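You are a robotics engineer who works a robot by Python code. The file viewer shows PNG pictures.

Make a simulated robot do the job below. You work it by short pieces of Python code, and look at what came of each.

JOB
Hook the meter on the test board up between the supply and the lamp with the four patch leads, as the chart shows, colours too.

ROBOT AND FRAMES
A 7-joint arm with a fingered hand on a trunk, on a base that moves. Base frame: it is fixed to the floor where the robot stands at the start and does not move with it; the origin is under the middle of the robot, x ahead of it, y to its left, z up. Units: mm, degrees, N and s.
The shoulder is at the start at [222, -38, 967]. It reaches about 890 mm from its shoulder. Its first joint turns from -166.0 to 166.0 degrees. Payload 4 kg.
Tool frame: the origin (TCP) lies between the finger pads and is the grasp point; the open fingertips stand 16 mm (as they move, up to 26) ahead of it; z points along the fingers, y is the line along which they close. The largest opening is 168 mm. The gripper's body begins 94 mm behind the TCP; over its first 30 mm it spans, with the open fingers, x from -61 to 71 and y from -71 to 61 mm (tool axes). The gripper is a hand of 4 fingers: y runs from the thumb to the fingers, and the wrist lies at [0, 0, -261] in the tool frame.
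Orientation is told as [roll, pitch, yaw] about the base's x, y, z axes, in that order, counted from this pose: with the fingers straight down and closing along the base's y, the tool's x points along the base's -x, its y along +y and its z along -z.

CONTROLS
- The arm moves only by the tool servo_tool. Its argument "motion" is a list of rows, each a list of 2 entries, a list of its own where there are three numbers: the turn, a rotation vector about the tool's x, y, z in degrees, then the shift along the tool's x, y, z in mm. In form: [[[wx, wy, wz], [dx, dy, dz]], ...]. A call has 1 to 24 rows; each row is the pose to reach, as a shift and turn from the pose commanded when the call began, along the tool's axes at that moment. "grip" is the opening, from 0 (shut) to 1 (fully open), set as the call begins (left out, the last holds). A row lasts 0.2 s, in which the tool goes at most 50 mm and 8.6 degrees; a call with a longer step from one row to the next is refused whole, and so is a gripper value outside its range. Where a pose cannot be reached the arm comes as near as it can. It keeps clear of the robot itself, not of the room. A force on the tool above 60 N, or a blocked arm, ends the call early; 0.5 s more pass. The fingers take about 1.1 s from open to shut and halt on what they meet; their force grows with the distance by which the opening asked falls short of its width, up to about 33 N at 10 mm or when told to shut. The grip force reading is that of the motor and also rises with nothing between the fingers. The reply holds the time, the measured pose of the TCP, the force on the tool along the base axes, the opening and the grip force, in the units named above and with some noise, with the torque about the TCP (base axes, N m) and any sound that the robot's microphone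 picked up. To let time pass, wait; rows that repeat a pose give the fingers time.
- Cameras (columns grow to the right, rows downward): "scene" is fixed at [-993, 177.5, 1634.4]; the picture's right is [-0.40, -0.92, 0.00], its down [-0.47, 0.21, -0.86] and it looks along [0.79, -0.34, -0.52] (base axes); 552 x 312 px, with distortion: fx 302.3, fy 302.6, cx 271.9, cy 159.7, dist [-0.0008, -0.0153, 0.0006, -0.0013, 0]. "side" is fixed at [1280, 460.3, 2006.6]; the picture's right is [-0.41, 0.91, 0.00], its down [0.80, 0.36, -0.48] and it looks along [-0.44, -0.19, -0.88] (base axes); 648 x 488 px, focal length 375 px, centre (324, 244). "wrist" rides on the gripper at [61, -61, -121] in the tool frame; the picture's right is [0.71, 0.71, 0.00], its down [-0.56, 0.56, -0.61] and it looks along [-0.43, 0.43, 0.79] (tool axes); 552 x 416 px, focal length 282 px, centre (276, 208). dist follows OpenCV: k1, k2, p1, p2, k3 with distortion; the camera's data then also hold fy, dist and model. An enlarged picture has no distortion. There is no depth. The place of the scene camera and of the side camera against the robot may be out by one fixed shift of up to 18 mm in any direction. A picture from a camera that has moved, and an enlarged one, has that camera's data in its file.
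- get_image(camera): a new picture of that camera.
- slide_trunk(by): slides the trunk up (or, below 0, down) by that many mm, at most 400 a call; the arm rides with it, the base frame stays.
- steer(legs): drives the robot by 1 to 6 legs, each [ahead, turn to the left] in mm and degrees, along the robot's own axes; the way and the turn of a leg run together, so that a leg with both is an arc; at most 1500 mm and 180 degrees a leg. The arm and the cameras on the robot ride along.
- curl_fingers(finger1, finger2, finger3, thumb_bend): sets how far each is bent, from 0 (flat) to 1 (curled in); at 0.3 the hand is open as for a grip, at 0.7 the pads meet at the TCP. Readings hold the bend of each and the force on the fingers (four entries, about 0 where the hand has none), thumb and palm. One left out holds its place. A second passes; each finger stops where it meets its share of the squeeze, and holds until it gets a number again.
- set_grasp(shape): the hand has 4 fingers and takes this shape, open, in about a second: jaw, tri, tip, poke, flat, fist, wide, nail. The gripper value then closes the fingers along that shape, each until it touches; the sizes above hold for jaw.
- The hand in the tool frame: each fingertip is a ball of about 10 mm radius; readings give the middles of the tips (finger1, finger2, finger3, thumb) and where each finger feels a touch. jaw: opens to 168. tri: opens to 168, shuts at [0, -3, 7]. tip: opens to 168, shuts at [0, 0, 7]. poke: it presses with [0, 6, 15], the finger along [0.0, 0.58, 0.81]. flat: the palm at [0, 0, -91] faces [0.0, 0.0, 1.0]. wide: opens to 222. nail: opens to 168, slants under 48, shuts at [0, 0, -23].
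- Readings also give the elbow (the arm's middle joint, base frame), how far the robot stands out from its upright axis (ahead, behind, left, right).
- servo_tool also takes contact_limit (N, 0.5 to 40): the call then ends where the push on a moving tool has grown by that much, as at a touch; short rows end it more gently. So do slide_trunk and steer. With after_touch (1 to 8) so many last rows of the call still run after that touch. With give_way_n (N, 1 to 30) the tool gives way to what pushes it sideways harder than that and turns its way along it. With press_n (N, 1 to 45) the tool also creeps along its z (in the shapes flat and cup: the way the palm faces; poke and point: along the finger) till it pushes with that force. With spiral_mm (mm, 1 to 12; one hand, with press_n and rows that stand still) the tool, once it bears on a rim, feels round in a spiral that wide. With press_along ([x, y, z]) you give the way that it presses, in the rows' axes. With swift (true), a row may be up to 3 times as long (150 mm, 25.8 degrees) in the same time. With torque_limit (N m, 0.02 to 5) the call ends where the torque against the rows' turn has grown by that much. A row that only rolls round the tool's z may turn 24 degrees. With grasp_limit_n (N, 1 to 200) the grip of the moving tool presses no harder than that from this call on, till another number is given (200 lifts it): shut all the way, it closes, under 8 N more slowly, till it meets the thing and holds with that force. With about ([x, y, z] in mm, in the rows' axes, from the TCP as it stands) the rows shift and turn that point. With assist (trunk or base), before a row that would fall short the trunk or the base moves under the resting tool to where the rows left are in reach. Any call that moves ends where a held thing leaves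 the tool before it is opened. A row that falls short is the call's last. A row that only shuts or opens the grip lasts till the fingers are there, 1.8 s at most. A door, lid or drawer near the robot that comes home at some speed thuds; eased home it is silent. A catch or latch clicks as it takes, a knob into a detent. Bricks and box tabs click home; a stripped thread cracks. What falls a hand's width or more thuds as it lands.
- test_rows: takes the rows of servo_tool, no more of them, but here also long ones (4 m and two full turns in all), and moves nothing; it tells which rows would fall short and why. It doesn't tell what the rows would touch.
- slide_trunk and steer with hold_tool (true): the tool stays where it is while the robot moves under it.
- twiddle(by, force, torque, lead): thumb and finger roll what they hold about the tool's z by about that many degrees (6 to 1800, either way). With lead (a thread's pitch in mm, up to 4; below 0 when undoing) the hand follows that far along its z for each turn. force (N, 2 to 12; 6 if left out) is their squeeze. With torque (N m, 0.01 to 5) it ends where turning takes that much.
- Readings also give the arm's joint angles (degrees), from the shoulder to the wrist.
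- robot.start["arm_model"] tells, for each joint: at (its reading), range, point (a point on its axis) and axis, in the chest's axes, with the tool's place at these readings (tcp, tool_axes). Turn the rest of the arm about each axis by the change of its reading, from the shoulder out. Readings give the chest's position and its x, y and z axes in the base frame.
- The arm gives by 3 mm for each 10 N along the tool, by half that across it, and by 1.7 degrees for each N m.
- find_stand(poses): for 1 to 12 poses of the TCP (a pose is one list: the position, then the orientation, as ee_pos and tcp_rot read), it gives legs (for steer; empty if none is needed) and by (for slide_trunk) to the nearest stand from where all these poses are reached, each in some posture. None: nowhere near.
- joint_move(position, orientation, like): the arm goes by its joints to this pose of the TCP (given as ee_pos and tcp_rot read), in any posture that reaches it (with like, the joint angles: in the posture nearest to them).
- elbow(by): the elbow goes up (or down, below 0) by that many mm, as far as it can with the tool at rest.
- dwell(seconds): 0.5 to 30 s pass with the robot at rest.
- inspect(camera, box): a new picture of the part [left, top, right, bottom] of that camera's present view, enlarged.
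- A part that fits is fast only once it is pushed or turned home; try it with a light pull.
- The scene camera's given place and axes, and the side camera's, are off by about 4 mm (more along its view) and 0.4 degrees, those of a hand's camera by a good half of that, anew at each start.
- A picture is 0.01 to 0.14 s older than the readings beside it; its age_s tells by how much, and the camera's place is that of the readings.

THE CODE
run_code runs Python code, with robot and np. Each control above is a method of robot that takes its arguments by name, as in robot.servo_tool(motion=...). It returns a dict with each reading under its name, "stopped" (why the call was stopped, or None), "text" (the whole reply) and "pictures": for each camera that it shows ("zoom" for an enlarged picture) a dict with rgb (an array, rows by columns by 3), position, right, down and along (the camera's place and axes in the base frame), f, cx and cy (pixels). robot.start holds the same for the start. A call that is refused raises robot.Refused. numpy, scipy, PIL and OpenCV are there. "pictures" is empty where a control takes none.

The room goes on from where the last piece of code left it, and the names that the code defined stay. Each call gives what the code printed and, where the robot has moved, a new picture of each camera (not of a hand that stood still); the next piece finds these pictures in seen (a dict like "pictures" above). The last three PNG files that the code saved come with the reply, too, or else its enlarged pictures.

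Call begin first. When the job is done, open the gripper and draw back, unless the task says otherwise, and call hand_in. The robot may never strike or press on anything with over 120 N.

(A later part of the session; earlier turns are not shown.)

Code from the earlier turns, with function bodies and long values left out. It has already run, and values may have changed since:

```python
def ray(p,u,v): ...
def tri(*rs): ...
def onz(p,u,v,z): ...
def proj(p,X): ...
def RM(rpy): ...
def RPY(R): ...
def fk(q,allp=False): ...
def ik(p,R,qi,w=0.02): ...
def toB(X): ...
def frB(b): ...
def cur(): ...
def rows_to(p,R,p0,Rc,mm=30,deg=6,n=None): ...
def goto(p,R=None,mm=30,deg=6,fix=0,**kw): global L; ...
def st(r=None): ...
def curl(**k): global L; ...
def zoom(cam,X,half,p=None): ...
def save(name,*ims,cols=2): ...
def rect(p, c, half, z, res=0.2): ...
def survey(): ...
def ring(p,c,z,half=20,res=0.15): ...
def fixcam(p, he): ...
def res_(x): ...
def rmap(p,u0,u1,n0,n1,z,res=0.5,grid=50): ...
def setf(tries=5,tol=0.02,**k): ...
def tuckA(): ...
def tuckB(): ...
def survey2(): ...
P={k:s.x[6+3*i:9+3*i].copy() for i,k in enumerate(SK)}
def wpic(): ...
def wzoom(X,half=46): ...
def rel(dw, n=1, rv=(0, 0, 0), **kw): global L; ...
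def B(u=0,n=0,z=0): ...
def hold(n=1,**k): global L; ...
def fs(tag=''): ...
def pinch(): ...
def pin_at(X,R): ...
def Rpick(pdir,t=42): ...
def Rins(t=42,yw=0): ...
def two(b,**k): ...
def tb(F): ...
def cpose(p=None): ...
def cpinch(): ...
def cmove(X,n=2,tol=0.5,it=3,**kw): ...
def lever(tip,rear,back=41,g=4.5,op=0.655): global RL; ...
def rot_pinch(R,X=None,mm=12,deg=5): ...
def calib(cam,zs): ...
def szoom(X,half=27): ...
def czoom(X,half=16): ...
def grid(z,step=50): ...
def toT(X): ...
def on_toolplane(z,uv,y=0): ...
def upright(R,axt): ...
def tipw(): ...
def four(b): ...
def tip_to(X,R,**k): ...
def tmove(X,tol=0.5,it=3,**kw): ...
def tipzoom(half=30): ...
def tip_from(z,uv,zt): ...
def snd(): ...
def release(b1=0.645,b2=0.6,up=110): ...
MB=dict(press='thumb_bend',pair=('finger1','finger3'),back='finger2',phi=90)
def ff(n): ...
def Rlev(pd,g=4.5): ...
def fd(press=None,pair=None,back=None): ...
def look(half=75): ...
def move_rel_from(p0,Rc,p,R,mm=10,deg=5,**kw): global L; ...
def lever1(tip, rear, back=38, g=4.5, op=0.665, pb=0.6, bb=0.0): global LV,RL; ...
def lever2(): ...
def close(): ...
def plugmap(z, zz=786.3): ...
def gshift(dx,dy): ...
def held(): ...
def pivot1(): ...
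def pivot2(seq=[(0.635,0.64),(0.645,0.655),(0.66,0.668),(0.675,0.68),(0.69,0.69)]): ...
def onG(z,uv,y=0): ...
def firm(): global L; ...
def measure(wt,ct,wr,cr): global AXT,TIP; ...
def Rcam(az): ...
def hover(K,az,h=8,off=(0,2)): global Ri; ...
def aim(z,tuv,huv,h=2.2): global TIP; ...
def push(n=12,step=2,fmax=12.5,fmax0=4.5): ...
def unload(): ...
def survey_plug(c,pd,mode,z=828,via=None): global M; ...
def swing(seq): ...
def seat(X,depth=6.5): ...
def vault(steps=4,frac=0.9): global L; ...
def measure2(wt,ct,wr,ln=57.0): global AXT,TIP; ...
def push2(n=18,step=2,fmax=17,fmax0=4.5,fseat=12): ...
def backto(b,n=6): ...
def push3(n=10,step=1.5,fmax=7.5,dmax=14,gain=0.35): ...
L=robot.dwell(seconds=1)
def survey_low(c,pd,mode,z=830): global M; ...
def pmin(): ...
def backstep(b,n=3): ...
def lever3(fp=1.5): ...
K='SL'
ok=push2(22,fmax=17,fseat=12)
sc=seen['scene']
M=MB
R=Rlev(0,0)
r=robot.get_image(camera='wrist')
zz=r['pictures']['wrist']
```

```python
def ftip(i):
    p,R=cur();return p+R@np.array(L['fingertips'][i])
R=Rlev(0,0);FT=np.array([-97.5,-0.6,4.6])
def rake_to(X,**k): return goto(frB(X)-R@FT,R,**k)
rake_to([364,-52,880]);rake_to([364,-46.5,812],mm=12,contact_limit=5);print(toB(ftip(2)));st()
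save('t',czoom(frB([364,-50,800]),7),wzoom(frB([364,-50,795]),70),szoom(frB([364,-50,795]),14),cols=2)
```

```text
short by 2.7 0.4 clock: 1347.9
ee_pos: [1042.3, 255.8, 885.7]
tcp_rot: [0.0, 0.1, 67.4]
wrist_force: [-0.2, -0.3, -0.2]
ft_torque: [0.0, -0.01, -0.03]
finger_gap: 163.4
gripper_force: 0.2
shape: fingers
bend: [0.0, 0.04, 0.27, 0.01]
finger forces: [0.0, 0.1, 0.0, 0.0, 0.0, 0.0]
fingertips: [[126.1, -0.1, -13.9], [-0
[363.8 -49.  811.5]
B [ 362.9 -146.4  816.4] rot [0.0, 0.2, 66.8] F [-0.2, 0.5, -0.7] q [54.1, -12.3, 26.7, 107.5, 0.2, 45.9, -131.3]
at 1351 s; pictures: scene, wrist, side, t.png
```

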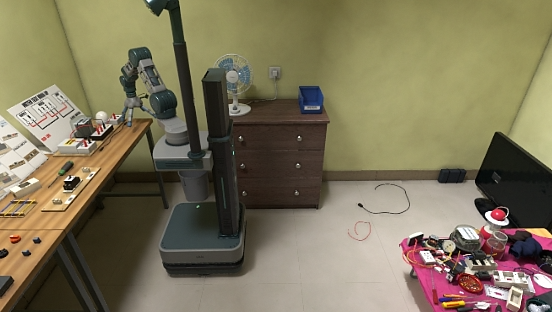

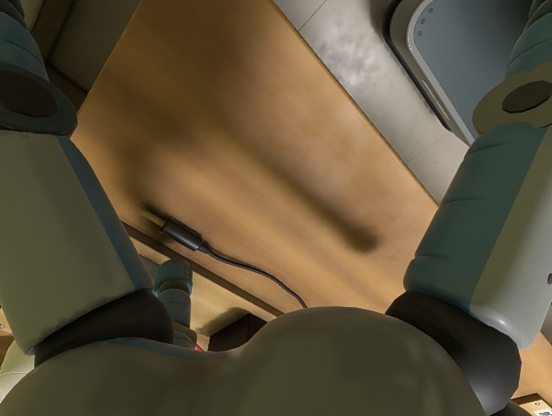

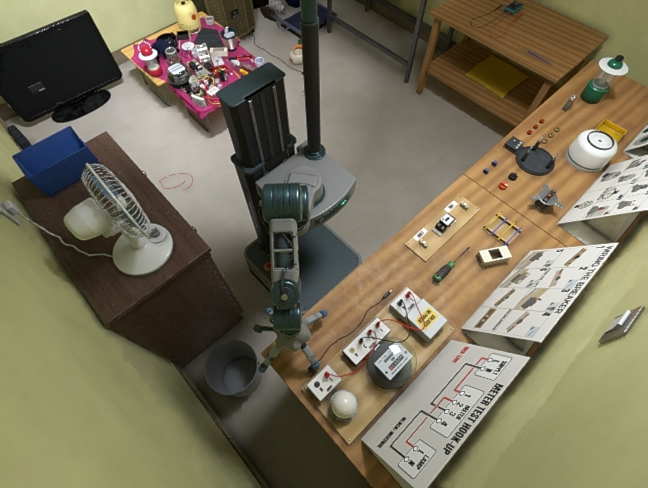

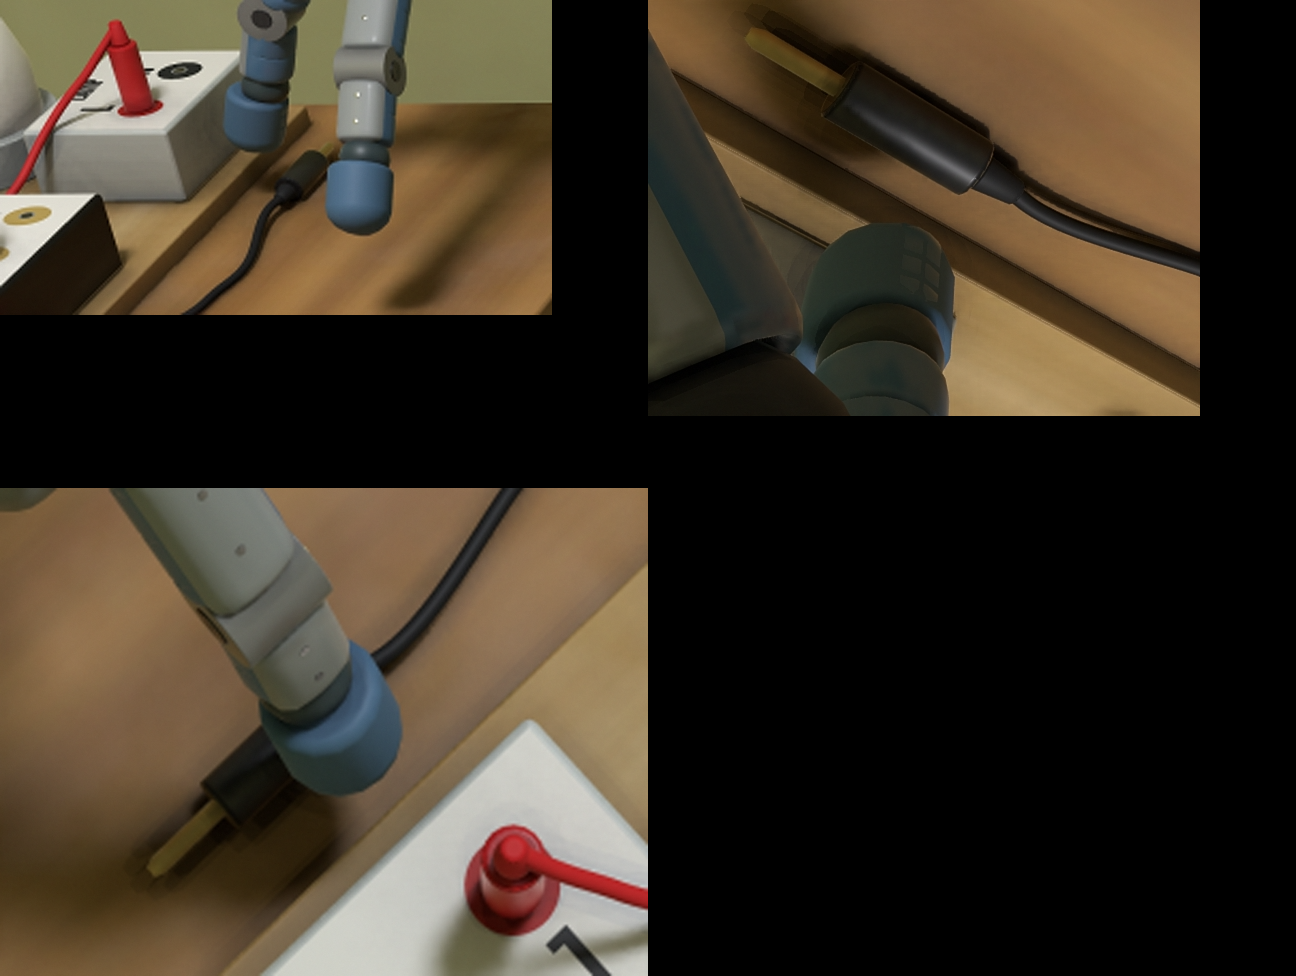

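```python
rel(B(0,2.8,-8),3,contact_limit=4);print(toB(ftip(2)),L['finger forces'])
for i in range(8):
    if ftip(2)[2]<793.2 or ff('finger3')>2.5: break
    rel(B(0,-0.15,-1.5),1);print(toB(ftip(2)),L['finger forces'],L.get('touch'))
za=czoom(frB([364,-55,795]),7)
if ff('finger3')<2.5:
    rel(B(0,-25,0),10,contact_limit=4);print(toB(ftip(2)),L['finger forces'],L.get('touch'))
r=robot.get_image(camera='wrist');zz=r['pictures']['wrist']
save('t',za,czoom(frB([364,-70,795]),7),rmap(zz,280,460,-160,-20,786.3,0.33,20),cols=2)
```

```text
[364.4 -43.5 802.2] [0.0, 0.0, 0.1, 0.0, 0.0, 0.0]
[364.3 -44.9 801.2] [0.0, 0.0, 0.1, 0.1, 0.0, 0.0] None
[364.9 -44.2 801.6] [0.0, 0.1, 0.0, 0.0, 0.0, 0.0] None
[364.6 -44.5 799.7] [0.1, 0.1, 0.0, 0.2, 0.0, 0.0] None
[364.1 -44.  797.7] [0.1, 0.0, 0.0, 0.0, 0.0, 0.0] None
[364.8 -45.1 796.5] [0.1, 0.1, 0.2, 0.0, 0.1, 0.1] None
[363.3 -43.7 794.8] [0.0, 0.0, 0.4, 0.0, 0.0, 0.0] [None, None, [-90.9, 0.7, 10.5], None]
[363.2 -44.  794. ] [0.1, 0.0, 1.4, 0.1, 0.1, 0.0] [None, None, [-92.5, -0.1, 9.6], None]
[363.7 -44.9 792.8] [0.0, 0.0, 1.5, 0.1, 0.0, 0.1] [None, None, [-90.5, 0.3, 8.5], None]
[363.1 -69.  791.7] [0.1, 0.0, 0.1, 0.0, 0.0, 0.1] None
at 1360 s; pictures: scene, wrist, side, t.png
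```

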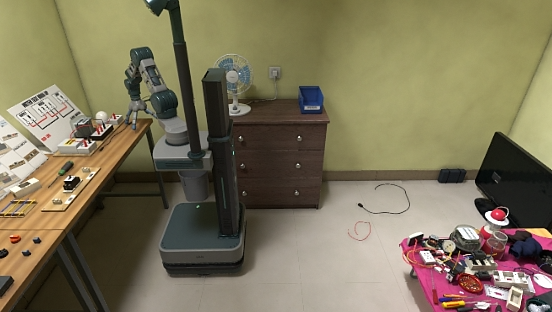

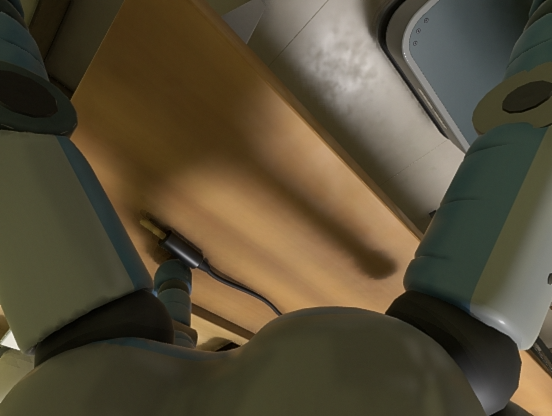

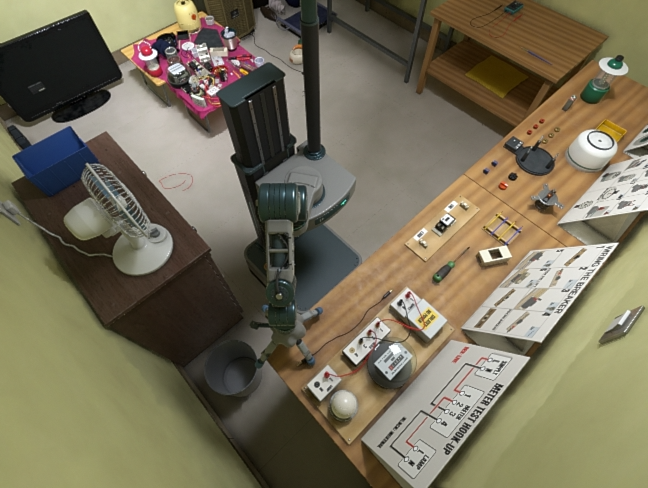

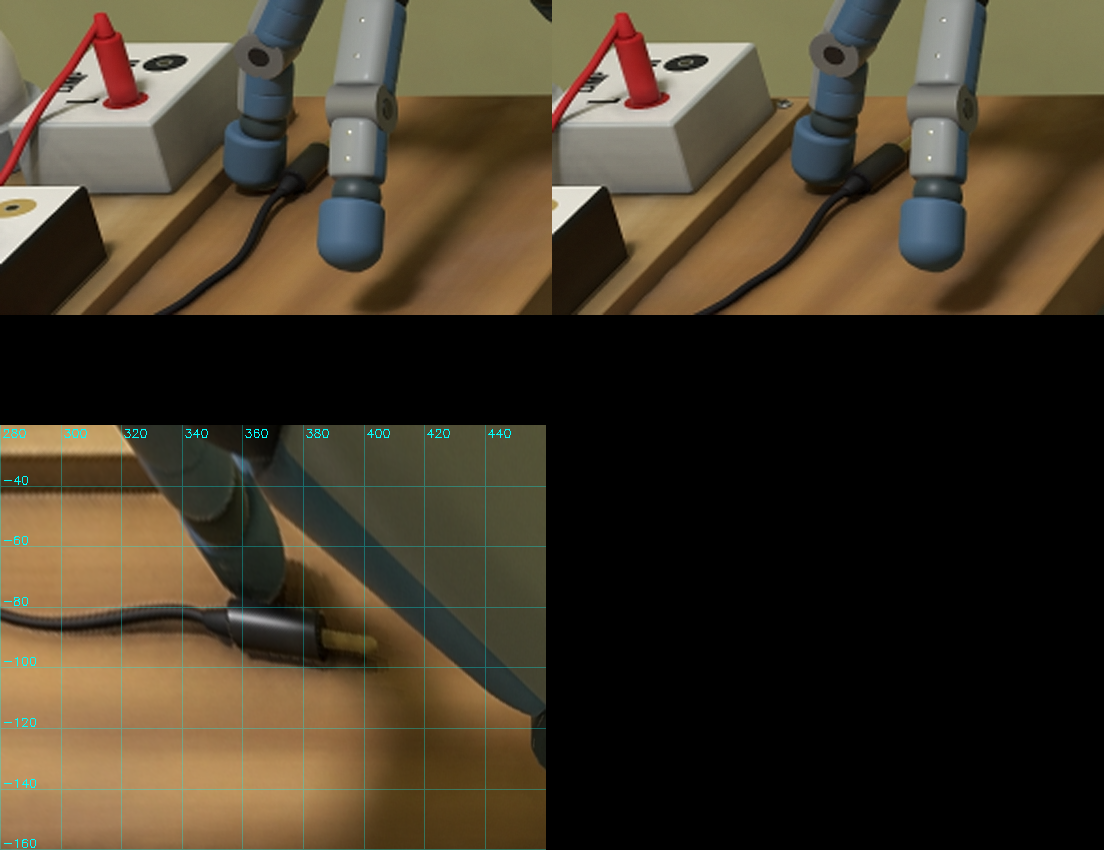

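```python
rel(B(-4,-30,0),12,contact_limit=4);print(toB(ftip(2)),L['finger forces'])
rel(B(0,4,0),2);rel(B(0,0,60),4)
setf(**fd(0.5,0.5,0.0),tol=0.05)
R=Rlev(-12,0);goto(pin_at(frB([360,-116,860]),R),R)
z1=survey_low((360,-116),-14,MB)
```

```text
[359.2 -97.6 790.8] [0.0, 0.0, 0.1, 0.1, 0.0, 0.1]
B [ 359.1 -116.2  837.5] rot [-5.2, 0.0, 52.9] F [1.0, 0.0, -0.2] q [48.1, -11.5, 25.6, 104.8, 7.1, 47.4, -117.3]
at 1371 s; pictures: scene, wrist, side, t.png
```

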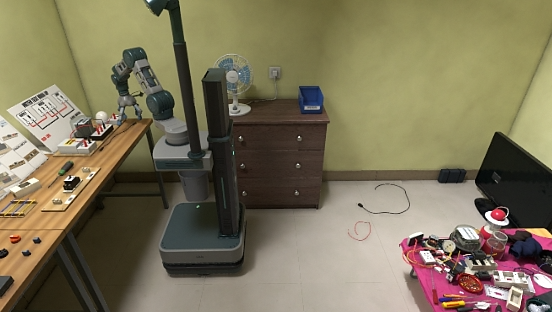

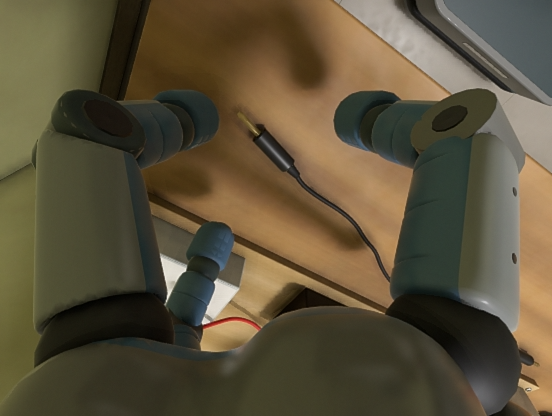

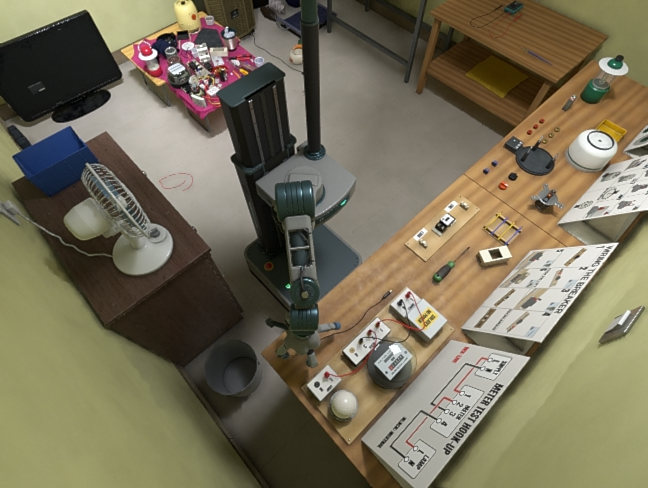

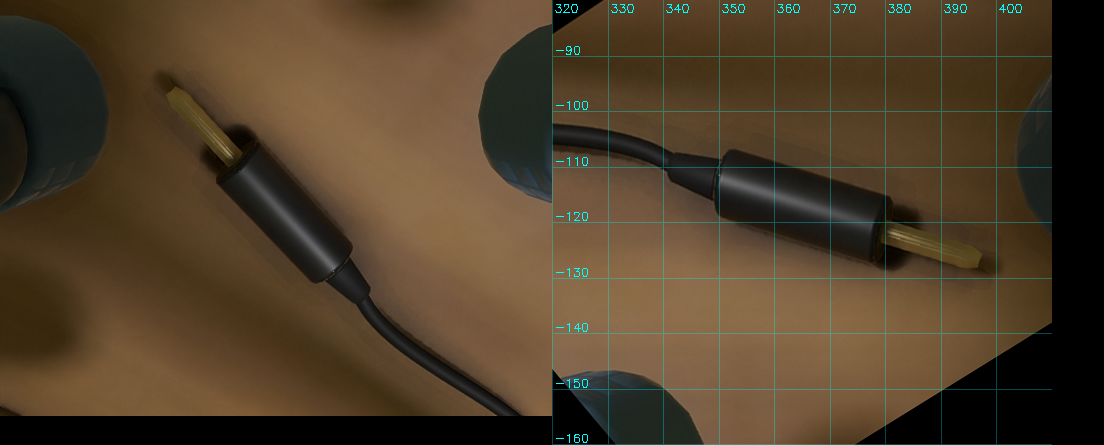

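```python
z0=lever1((397.2,-127.2),(350.5,-112.7),back=39.7,g=5.5,pb=0.598); save('t',z0,plugmap(z0))
```

```text
hover bend [0.66, 0.04, 0.66, 0.59] tips [[18.3, -0.6, 7.2], [-0.6, 124.9, -13.6], [-18.1, -0.1, 7.6], [0.0, -32.9, 6.6]] ff [0.0, 0.0, 0.0, 0.0, 0.0, 0.0] touch None F [0.6, -1.2, -0.3] pinch [ 359.7 -114.7  803.6]
[ 359.7 -115.9  803.2] [ 359.3 -115.4]
at 1376 s; pictures: scene, wrist, side, t.png
```

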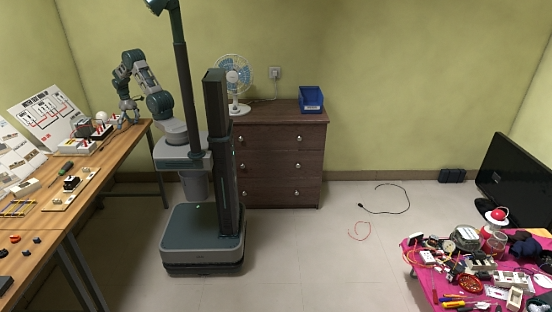

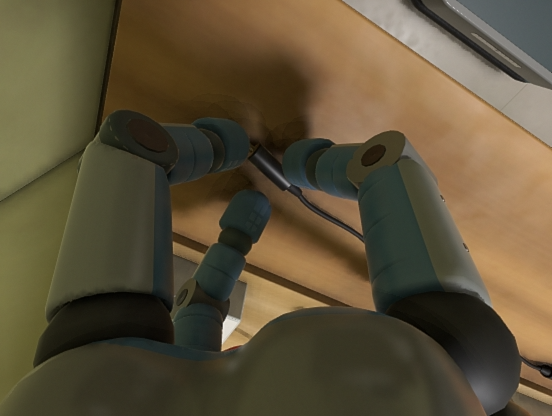

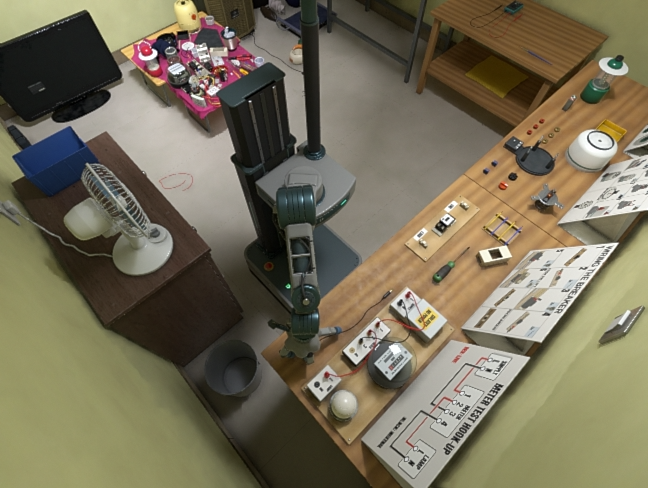

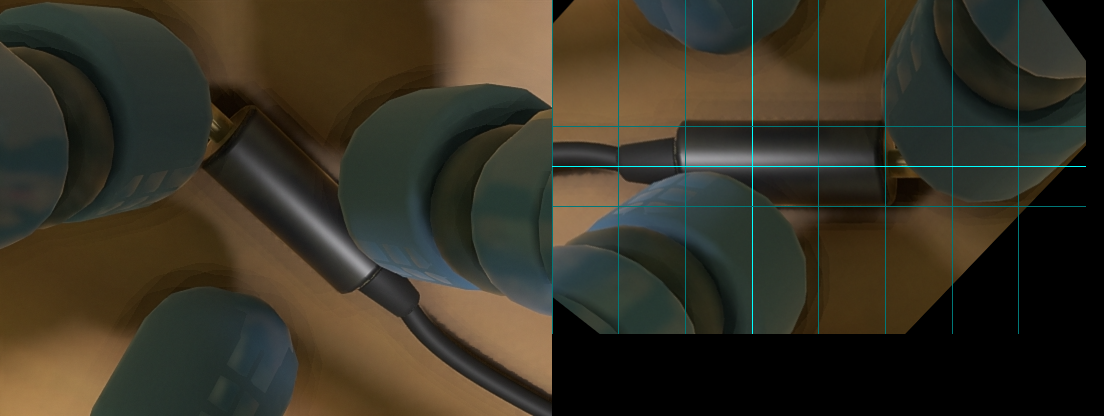

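```python
gshift(-0.9,0.4);za=lever3();zb=close();rel(B(0,0,12),4);fs('lift')
curl(**fd(pair=0.70));fs('pair')
save('t',za,zb,look(70),czoom(pinch(),10),cols=2)
```

```text
low bend [0.66, 0.04, 0.66, 0.59] tips [[18.3, -0.6, 7.2], [-0.6, 124.9, -13.6], [-18.1, -0.1, 7.6], [0.0, -32.9, 6.6]] ff [0.1, 0.1, 0.0, 0.1, 0.2, 0.0] touch None F [-0.1, 0.4, -0.1] pinch [ 360.1 -114.6  795.6]
[0.0, 0.1, 0.0, 0.0, 0.3, 0.0] [0.0, -32.9, 6.6] [ 359.5 -114.3  793.8]
[0.0, 0.0, 0.0, 0.0, 0.2, 0.0] [-0.1, -31.4, 6.2] [ 359.4 -114.4  793.8]
[0.0, 0.0, 0.0, 0.1, 0.2, 0.0] [0.1, -32.2, 6.6] [ 359.4 -114.4  793.8]
[0.0, 0.0, 0.2, 0.0, 0.2, 0.0] [-0.2, -33.5, 6.8] [ 360.4 -114.6  793. ]
[0.1, 0.0, 0.0, 0.1, 0.3, 0.0] [-0.5, -32.9, 6.8] [ 360.4 -114.6  793. ]
[0.1, 0.0, 0.1, 0.0, 0.4, 0.0] [0.9, -31.7, 6.8] [ 359.8 -113.9  791.7]
[0.0, 0.1, 0.1, 0.0, 0.3, 0.1] [0.9, -31.7, 6.8] [ 360.  -114.2  791.3]
[0.0, 0.0, 0.0, 0.0, 2.4, 0.1] [-1.0, -33.2, 7.1] [ 359.9 -115.1  791.4]
down bend [0.66, 0.04, 0.66, 0.59] tips [[18.3, -0.6, 7.2], [-0.6, 124.9, -13.6], [-18.1, -0.1, 7.6], [-1.0, -33.2, 7.1]] ff [0.0, 0.0, 0.0, 0.0, 2.4, 0.1] touch [None, None, None, [0.1, -33.7, 18.5]] F [0.5, 0.0, 2.1] pinch [ 359.9 -115.1  791.4]
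[ 358.6 -115.8  792.2]
0.678 bend [0.67, 0.04, 0.67, 0.6] tips [[14.9, -0.4, 6.3], [-0.6, 124.9, -13.6], [-14.1, -0.3, 6.0], [0.7, -32.0, 8.0]] ff [0.1, 0.0, 0.1, 0.0, 3.7, 0.0] touch [None, None, None, [-0.5, -34.6, 18.3]] F [0.02, -0.36, 2.15] pinch [ 359.8 -114.   791.5]
0.695 bend [0.67, 0.04, 0.68, 0.59] tips [[14.0, -0.7, 8.3], [-0.6, 124.9, -13.6], [-12.6, 0.1, 7.9], [0.2, -32.4, 6.2]] ff [7.1, 0.0, 3.1, 0.0, 0.1, 0.1] touch [[12.6, 3.0, 14.3], None, [-4.8, 0.3, 7.6], None] F [-0.05, -0.8, 3.58] pinch [ 359.  -113.8  792.2]
up3 bend [0.66, 0.04, 0.69, 0.59] tips [[16.5, -0.2, 9.5], [-0.6, 124.9, -13.6], [-11.5, -1.2, 7.0], [0.2, -32.4, 6.2]] ff [1.7, 0.0, 1.7, 0.0, 0.0, 0.0] touch [[7.9, -0.1, 8.9], None, [-4.2, 0.4, 7.6], None] F [-0.2, -0.4, 0.0] pinch [ 359.5 -115.8  793.6]
lift bend [0.66, 0.04, 0.69, 0.59] tips [[16.5, -0.2, 9.5], [-0.6, 124.9, -13.6], [-11.7, 0.1, 6.7], [0.2, -32.4, 6.2]] ff [1.8, 0.0, 1.7, 0.1, 0.1, 0.0] touch [[8.0, -0.4, 9.1], None, [-4.5, 0.3, 8.5], None] F [-0.3, 0.2, 0.6] pinch [ 359.1 -114.   806.7]
pair bend [0.67, 0.04, 0.68, 0.59] tips [[13.6, -0.2, 7.5], [-0.6, 124.9, -13.6], [-13.2, -0.3, 8.4], [0.2, -32.4, 6.2]] ff [3.1, 0.0, 3.1, 0.0, 0.0, 0.1] touch [[6.2, 0.4, 8.7], None, [-4.8, -0.3, 8.2], None] F [0.29, -0.39, -0.2] pinch [ 359.2 -113.9  806.5]
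at 1391 s; pictures: scene, wrist, side, t.png
```

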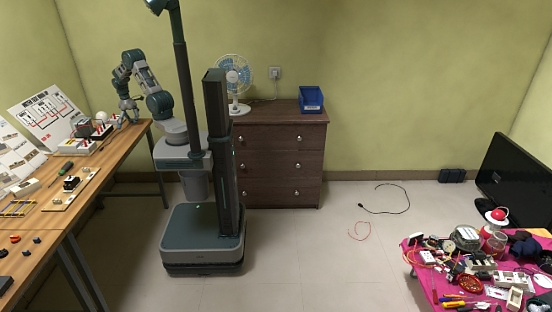

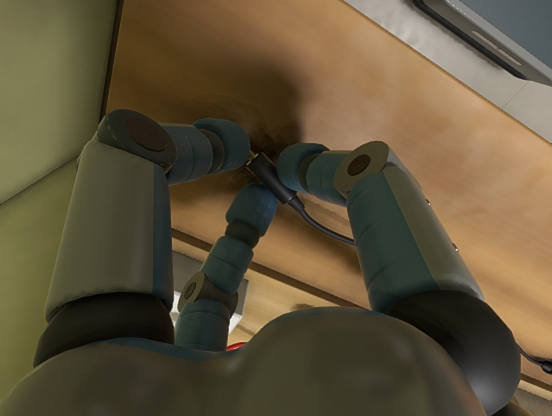

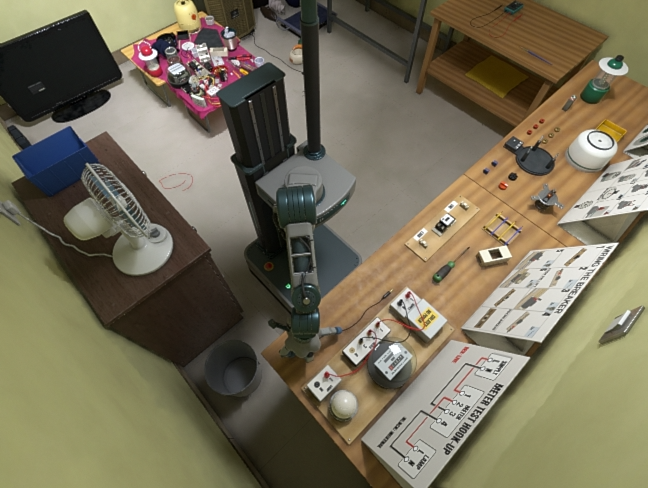

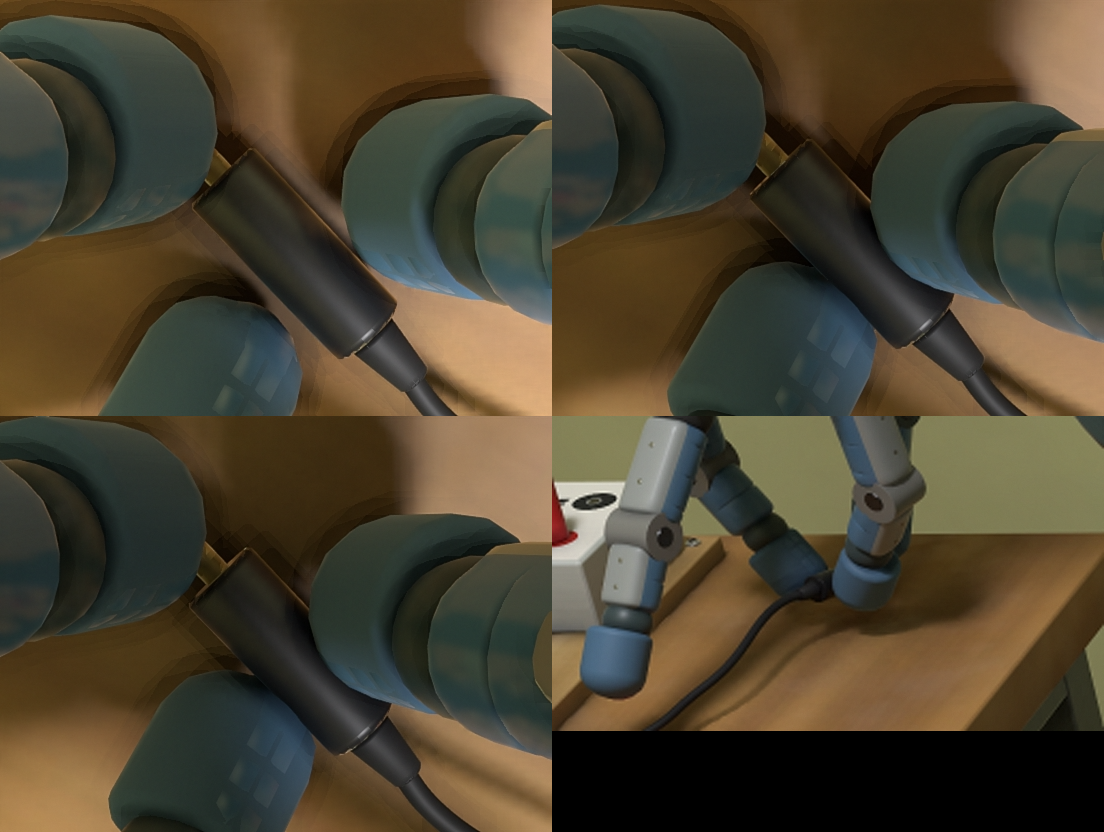

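```python
curl(**fd(pair=0.703));fs('pair')
rel(B(0,0,7),2)
def backseq(bs):
    for b in bs:
        curl(**fd(back=b));print(b,L['bend'],L['finger forces'],L['fingertips'][0],L['fingertips'][1],L['fingertips'][2])
        if pmin()<2.6: return False
    return True
if backseq([0.27,0.28]):
    rot_pinch(Rlev(-70,3),frB([368,-142,815]),mm=8,deg=4);fs()
save('t',look(65),czoom(pinch(),14),cols=2)
```

```text
pair bend [0.67, 0.04, 0.68, 0.59] tips [[13.6, -0.2, 7.5], [-0.6, 124.9, -13.6], [-13.2, -0.3, 8.4], [0.2, -32.4, 6.2]] ff [3.7, 0.0, 3.8, 0.0, 0.0, 0.0] touch [[6.8, -0.4, 8.5], None, [-5.0, 0.1, 7.9], None] F [0.03, 0.17, -0.1] pinch [ 359.2 -113.9  806.5]
0.27 [0.67, 0.16, 0.68, 0.59] [3.7, 0.1, 3.7, 0.0, 0.0, 0.1] [13.6, -0.2, 7.5] [-0.4, 111.8, -3.7] [-11.8, 0.1, 8.5]
0.28 [0.67, 0.24, 0.68, 0.59] [3.7, 0.1, 3.7, 0.0, 0.0, 0.0] [14.5, 0.2, 8.7] [0.3, 100.9, 2.5] [-11.8, 0.1, 8.5]
 bend [0.67, 0.26, 0.68, 0.59] tips [[14.5, 0.2, 8.7], [-0.1, 98.9, 4.0], [-11.8, 0.1, 8.5], [0.2, -32.4, 6.2]] ff [3.8, 0.0, 3.9, 0.0, 0.1, 0.0] touch [[7.5, 0.1, 8.7], None, [-5.9, -0.9, 7.5], None] F [-1.0, 0.2, -0.6] pinch [ 367.1 -141.5  814.8]
at 1397 s; pictures: scene, wrist, side, t.png
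```

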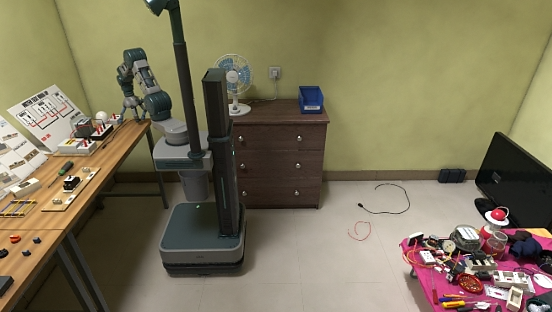

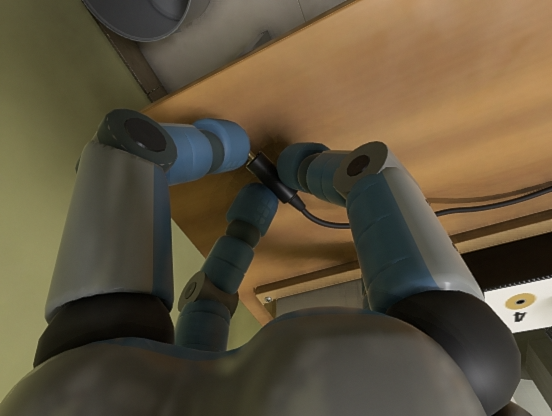

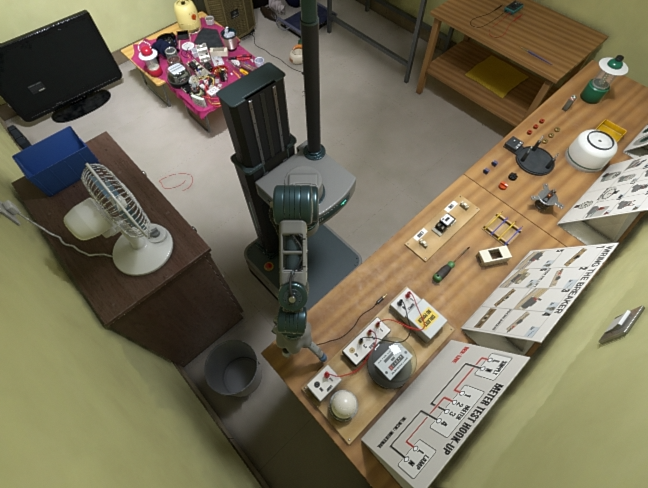

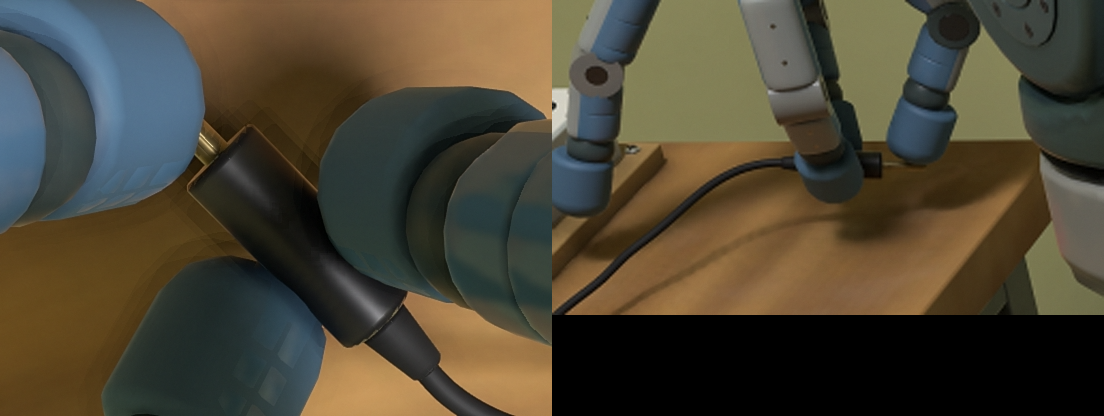

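```python
ims=[]
for b in (0.606,0.616,0.624):
    curl(**fd(press=b));fs(b);ims.append(look(65))
    if pmin()<3.0: break
if pmin()>=3.0: backseq([0.42,0.46,0.50,0.53,0.555,0.575,0.59])
save('t',*ims,look(65),czoom(pinch(),10),cols=2)
```

```text
0.606 bend [0.67, 0.28, 0.68, 0.6] tips [[14.5, 0.2, 8.7], [0.1, 95.5, 4.4], [-11.8, 0.1, 8.5], [-0.2, -31.2, 6.0]] ff [3.8, 0.0, 3.7, 0.1, 0.1, 0.0] touch [[6.7, -1.0, 8.9], None, [-5.1, -0.4, 8.4], None] F [-0.46, -0.01, -0.11] pinch [ 367.3 -141.7  814.8]
0.616 bend [0.67, 0.28, 0.68, 0.6] tips [[14.5, 0.2, 8.7], [0.1, 95.5, 4.4], [-12.0, 0.2, 7.8], [-0.1, -28.7, 5.9]] ff [3.5, 0.0, 3.5, 0.0, 0.2, 0.1] touch [[6.6, -0.3, 8.3], None, [-5.0, -0.4, 7.8], None] F [-0.04, 0.13, -0.01] pinch [ 367.3 -141.7  814.8]
0.624 bend [0.67, 0.28, 0.68, 0.63] tips [[14.5, 0.2, 8.7], [0.1, 95.5, 4.4], [-12.0, 0.2, 7.8], [0.4, -25.9, 7.4]] ff [3.5, 0.1, 3.4, 0.0, 2.1, 0.0] touch [[7.1, 0.5, 8.8], None, [-5.7, -0.9, 8.6], [0.3, -19.0, 12.1]] F [-0.16, 0.1, -0.26] pinch [ 367.3 -141.7  814.8]
0.42 [0.67, 0.31, 0.68, 0.61] [3.5, 0.0, 3.5, 0.0, 0.6, 0.0] [14.5, 0.2, 8.7] [-0.3, 91.8, 6.0] [-12.0, 0.2, 7.8]
0.46 [0.67, 0.35, 0.68, 0.62] [2.8, 0.0, 2.8, 0.1, 0.4, 0.0] [14.5, 0.2, 8.7] [0.2, 82.7, 8.5] [-12.0, 0.2, 7.8]
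0.5 [0.68, 0.42, 0.69, 0.62] [3.6, 0.0, 3.5, 0.0, 0.1, 0.1] [13.4, 0.6, 7.9] [0.0, 67.9, 11.2] [-12.7, 0.4, 8.5]
0.53 [0.68, 0.47, 0.69, 0.62] [3.6, 0.0, 3.7, 0.0, 0.0, 0.1] [13.4, 0.6, 7.9] [0.1, 55.5, 10.8] [-11.1, 0.0, 7.8]
0.555 [0.68, 0.51, 0.68, 0.62] [3.7, 0.1, 3.7, 0.0, 0.0, 0.0] [13.4, 0.6, 7.9] [0.8, 48.0, 10.3] [-12.1, -0.5, 7.9]
0.575 [0.68, 0.55, 0.68, 0.62] [3.4, 0.1, 3.3, 0.0, 0.0, 0.0] [11.6, -0.1, 8.1] [0.4, 39.5, 7.8] [-13.5, -0.6, 7.4]
0.59 [0.68, 0.58, 0.68, 0.62] [3.7, 0.0, 3.7, 0.1, 0.1, 0.0] [11.6, -0.1, 8.1] [0.1, 34.5, 6.9] [-12.5, 0.5, 8.0]
at 1407 s; pictures: scene, wrist, side, t.png
```

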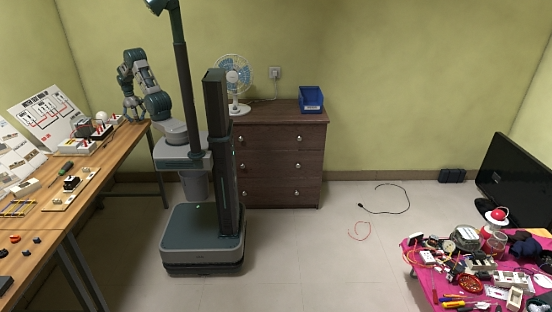

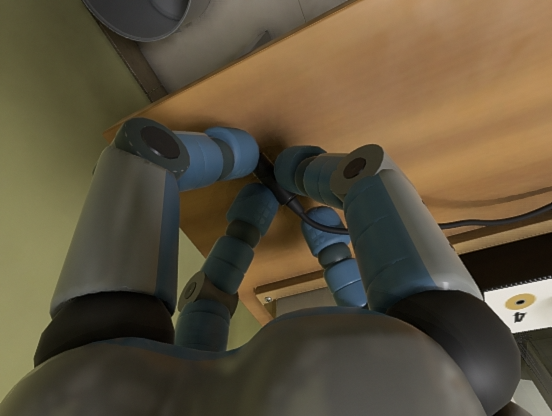

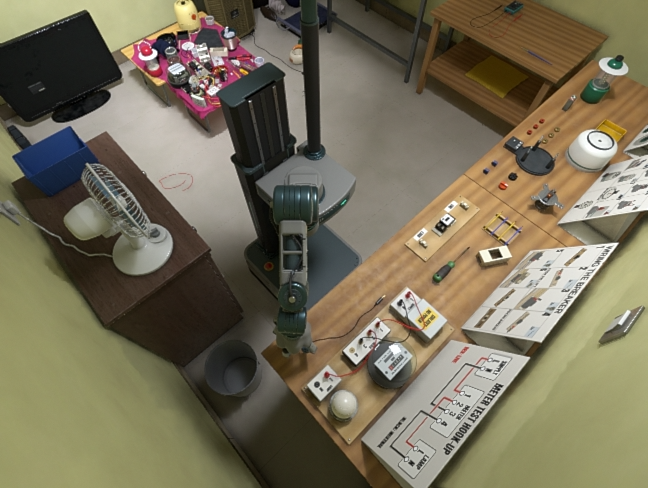

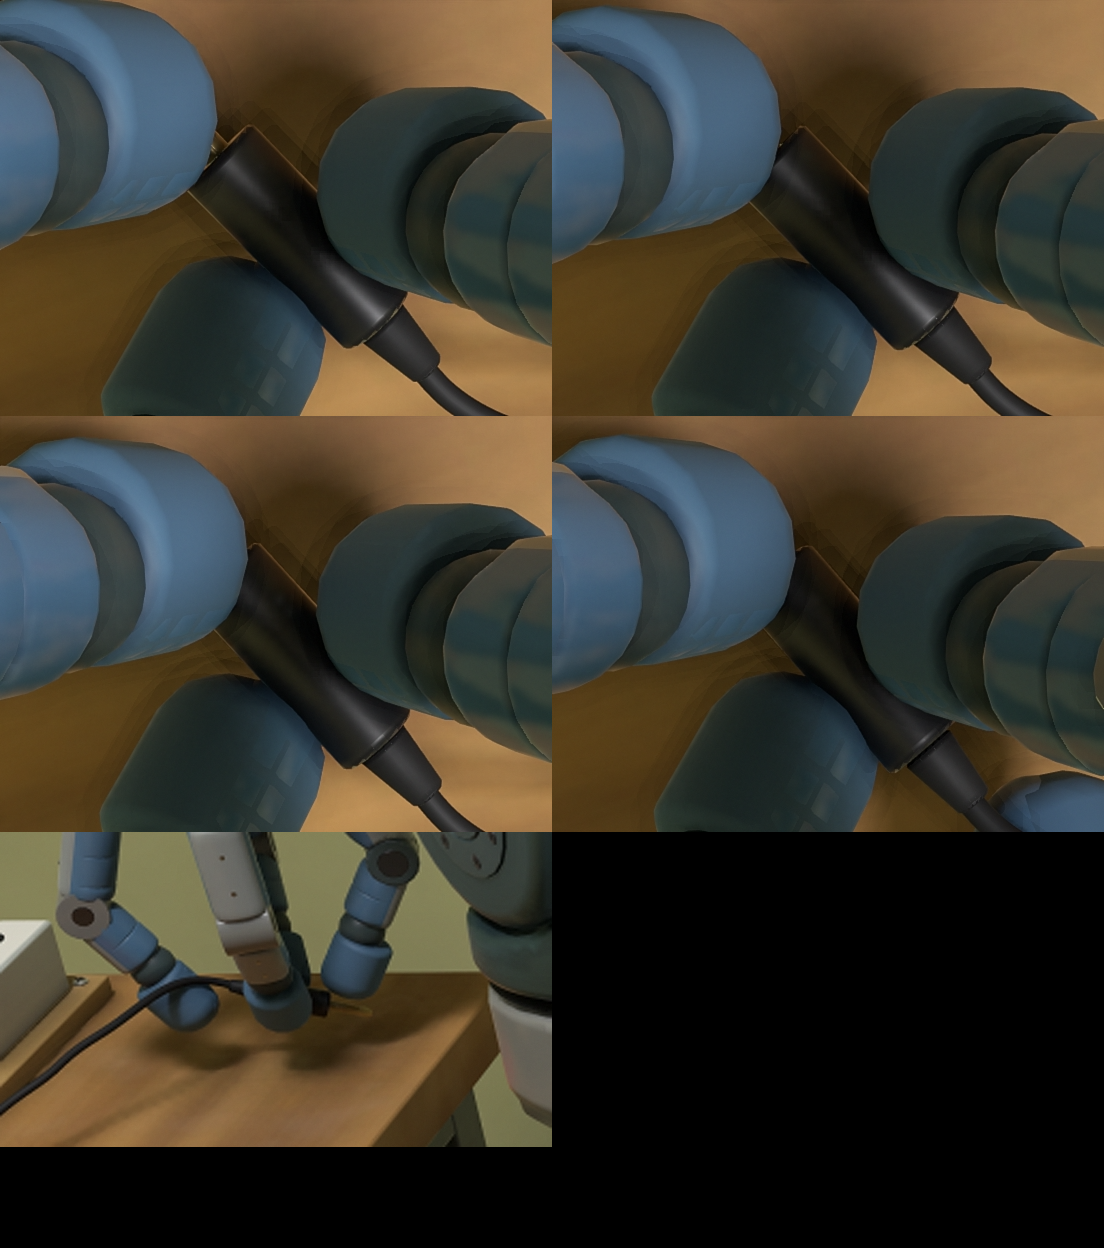

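```python
rel(B(0,0,5),3);ims=[]
for k,b in [('back',0.605),('back',0.618),('back',0.628),('back',0.638),('back',0.648)]:
    curl(**fd(**{k:b}));fs((k,b));ims.append(look(65))
    if pmin()<2.0 or ff(M['back'])>1.8: break
save('t',*ims[-5:],czoom(pinch(),10),cols=2)
```

```text
('back', 0.605) bend [0.68, 0.59, 0.68, 0.62] tips [[11.6, -0.1, 8.1], [0.6, 31.7, 7.2], [-12.5, 0.5, 8.0], [-0.6, -26.8, 6.9]] ff [3.6, 0.0, 3.5, 0.1, 0.0, 0.0] touch [[6.2, 0.5, 8.0], None, [-6.5, 0.0, 9.3], None] F [0.05, 0.22, 0.06] pinch [ 367.1 -140.6  820.2]
('back', 0.618) bend [0.68, 0.6, 0.68, 0.62] tips [[11.6, -0.1, 8.1], [0.1, 31.2, 7.0], [-12.5, 0.5, 8.0], [-0.6, -26.8, 6.9]] ff [3.6, 0.1, 3.5, 0.0, 0.1, 0.0] touch [[6.7, -0.3, 8.3], None, [-6.3, -0.3, 9.4], None] F [-0.01, 0.28, -0.21] pinch [ 367.1 -140.6  820.2]
('back', 0.628) bend [0.68, 0.61, 0.68, 0.62] tips [[11.6, -0.1, 8.1], [0.1, 28.4, 7.4], [-12.5, 0.5, 8.0], [-0.6, -26.8, 6.9]] ff [3.7, 0.0, 3.6, 0.1, 0.1, 0.0] touch [[5.7, 0.5, 7.6], None, [-5.2, 0.5, 9.0], None] F [0.21, -0.07, -0.04] pinch [ 367.1 -140.6  820.2]
('back', 0.638) bend [0.68, 0.61, 0.68, 0.62] tips [[11.6, -0.1, 8.1], [-0.4, 25.7, 8.7], [-12.5, 0.5, 8.0], [-0.6, -26.8, 6.9]] ff [3.7, 0.2, 3.5, 0.0, 0.1, 0.0] touch [[6.3, 1.4, 8.3], None, [-6.0, 0.7, 9.3], None] F [-0.05, -0.1, -0.04] pinch [ 367.  -140.7  820.2]
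('back', 0.648) bend [0.68, 0.63, 0.69, 0.62] tips [[12.7, 0.3, 8.1], [0.6, 24.4, 7.1], [-12.5, 0.5, 8.0], [-0.6, -26.8, 6.9]] ff [3.4, 0.2, 3.0, 0.0, 0.0, 0.0] touch [[5.7, 1.3, 8.2], None, [-6.0, -0.7, 9.0], None] F [-0.24, -0.01, -0.06] pinch [ 367.1 -140.6  820.2]
at 1414 s; pictures: scene, wrist, side, t.png
```

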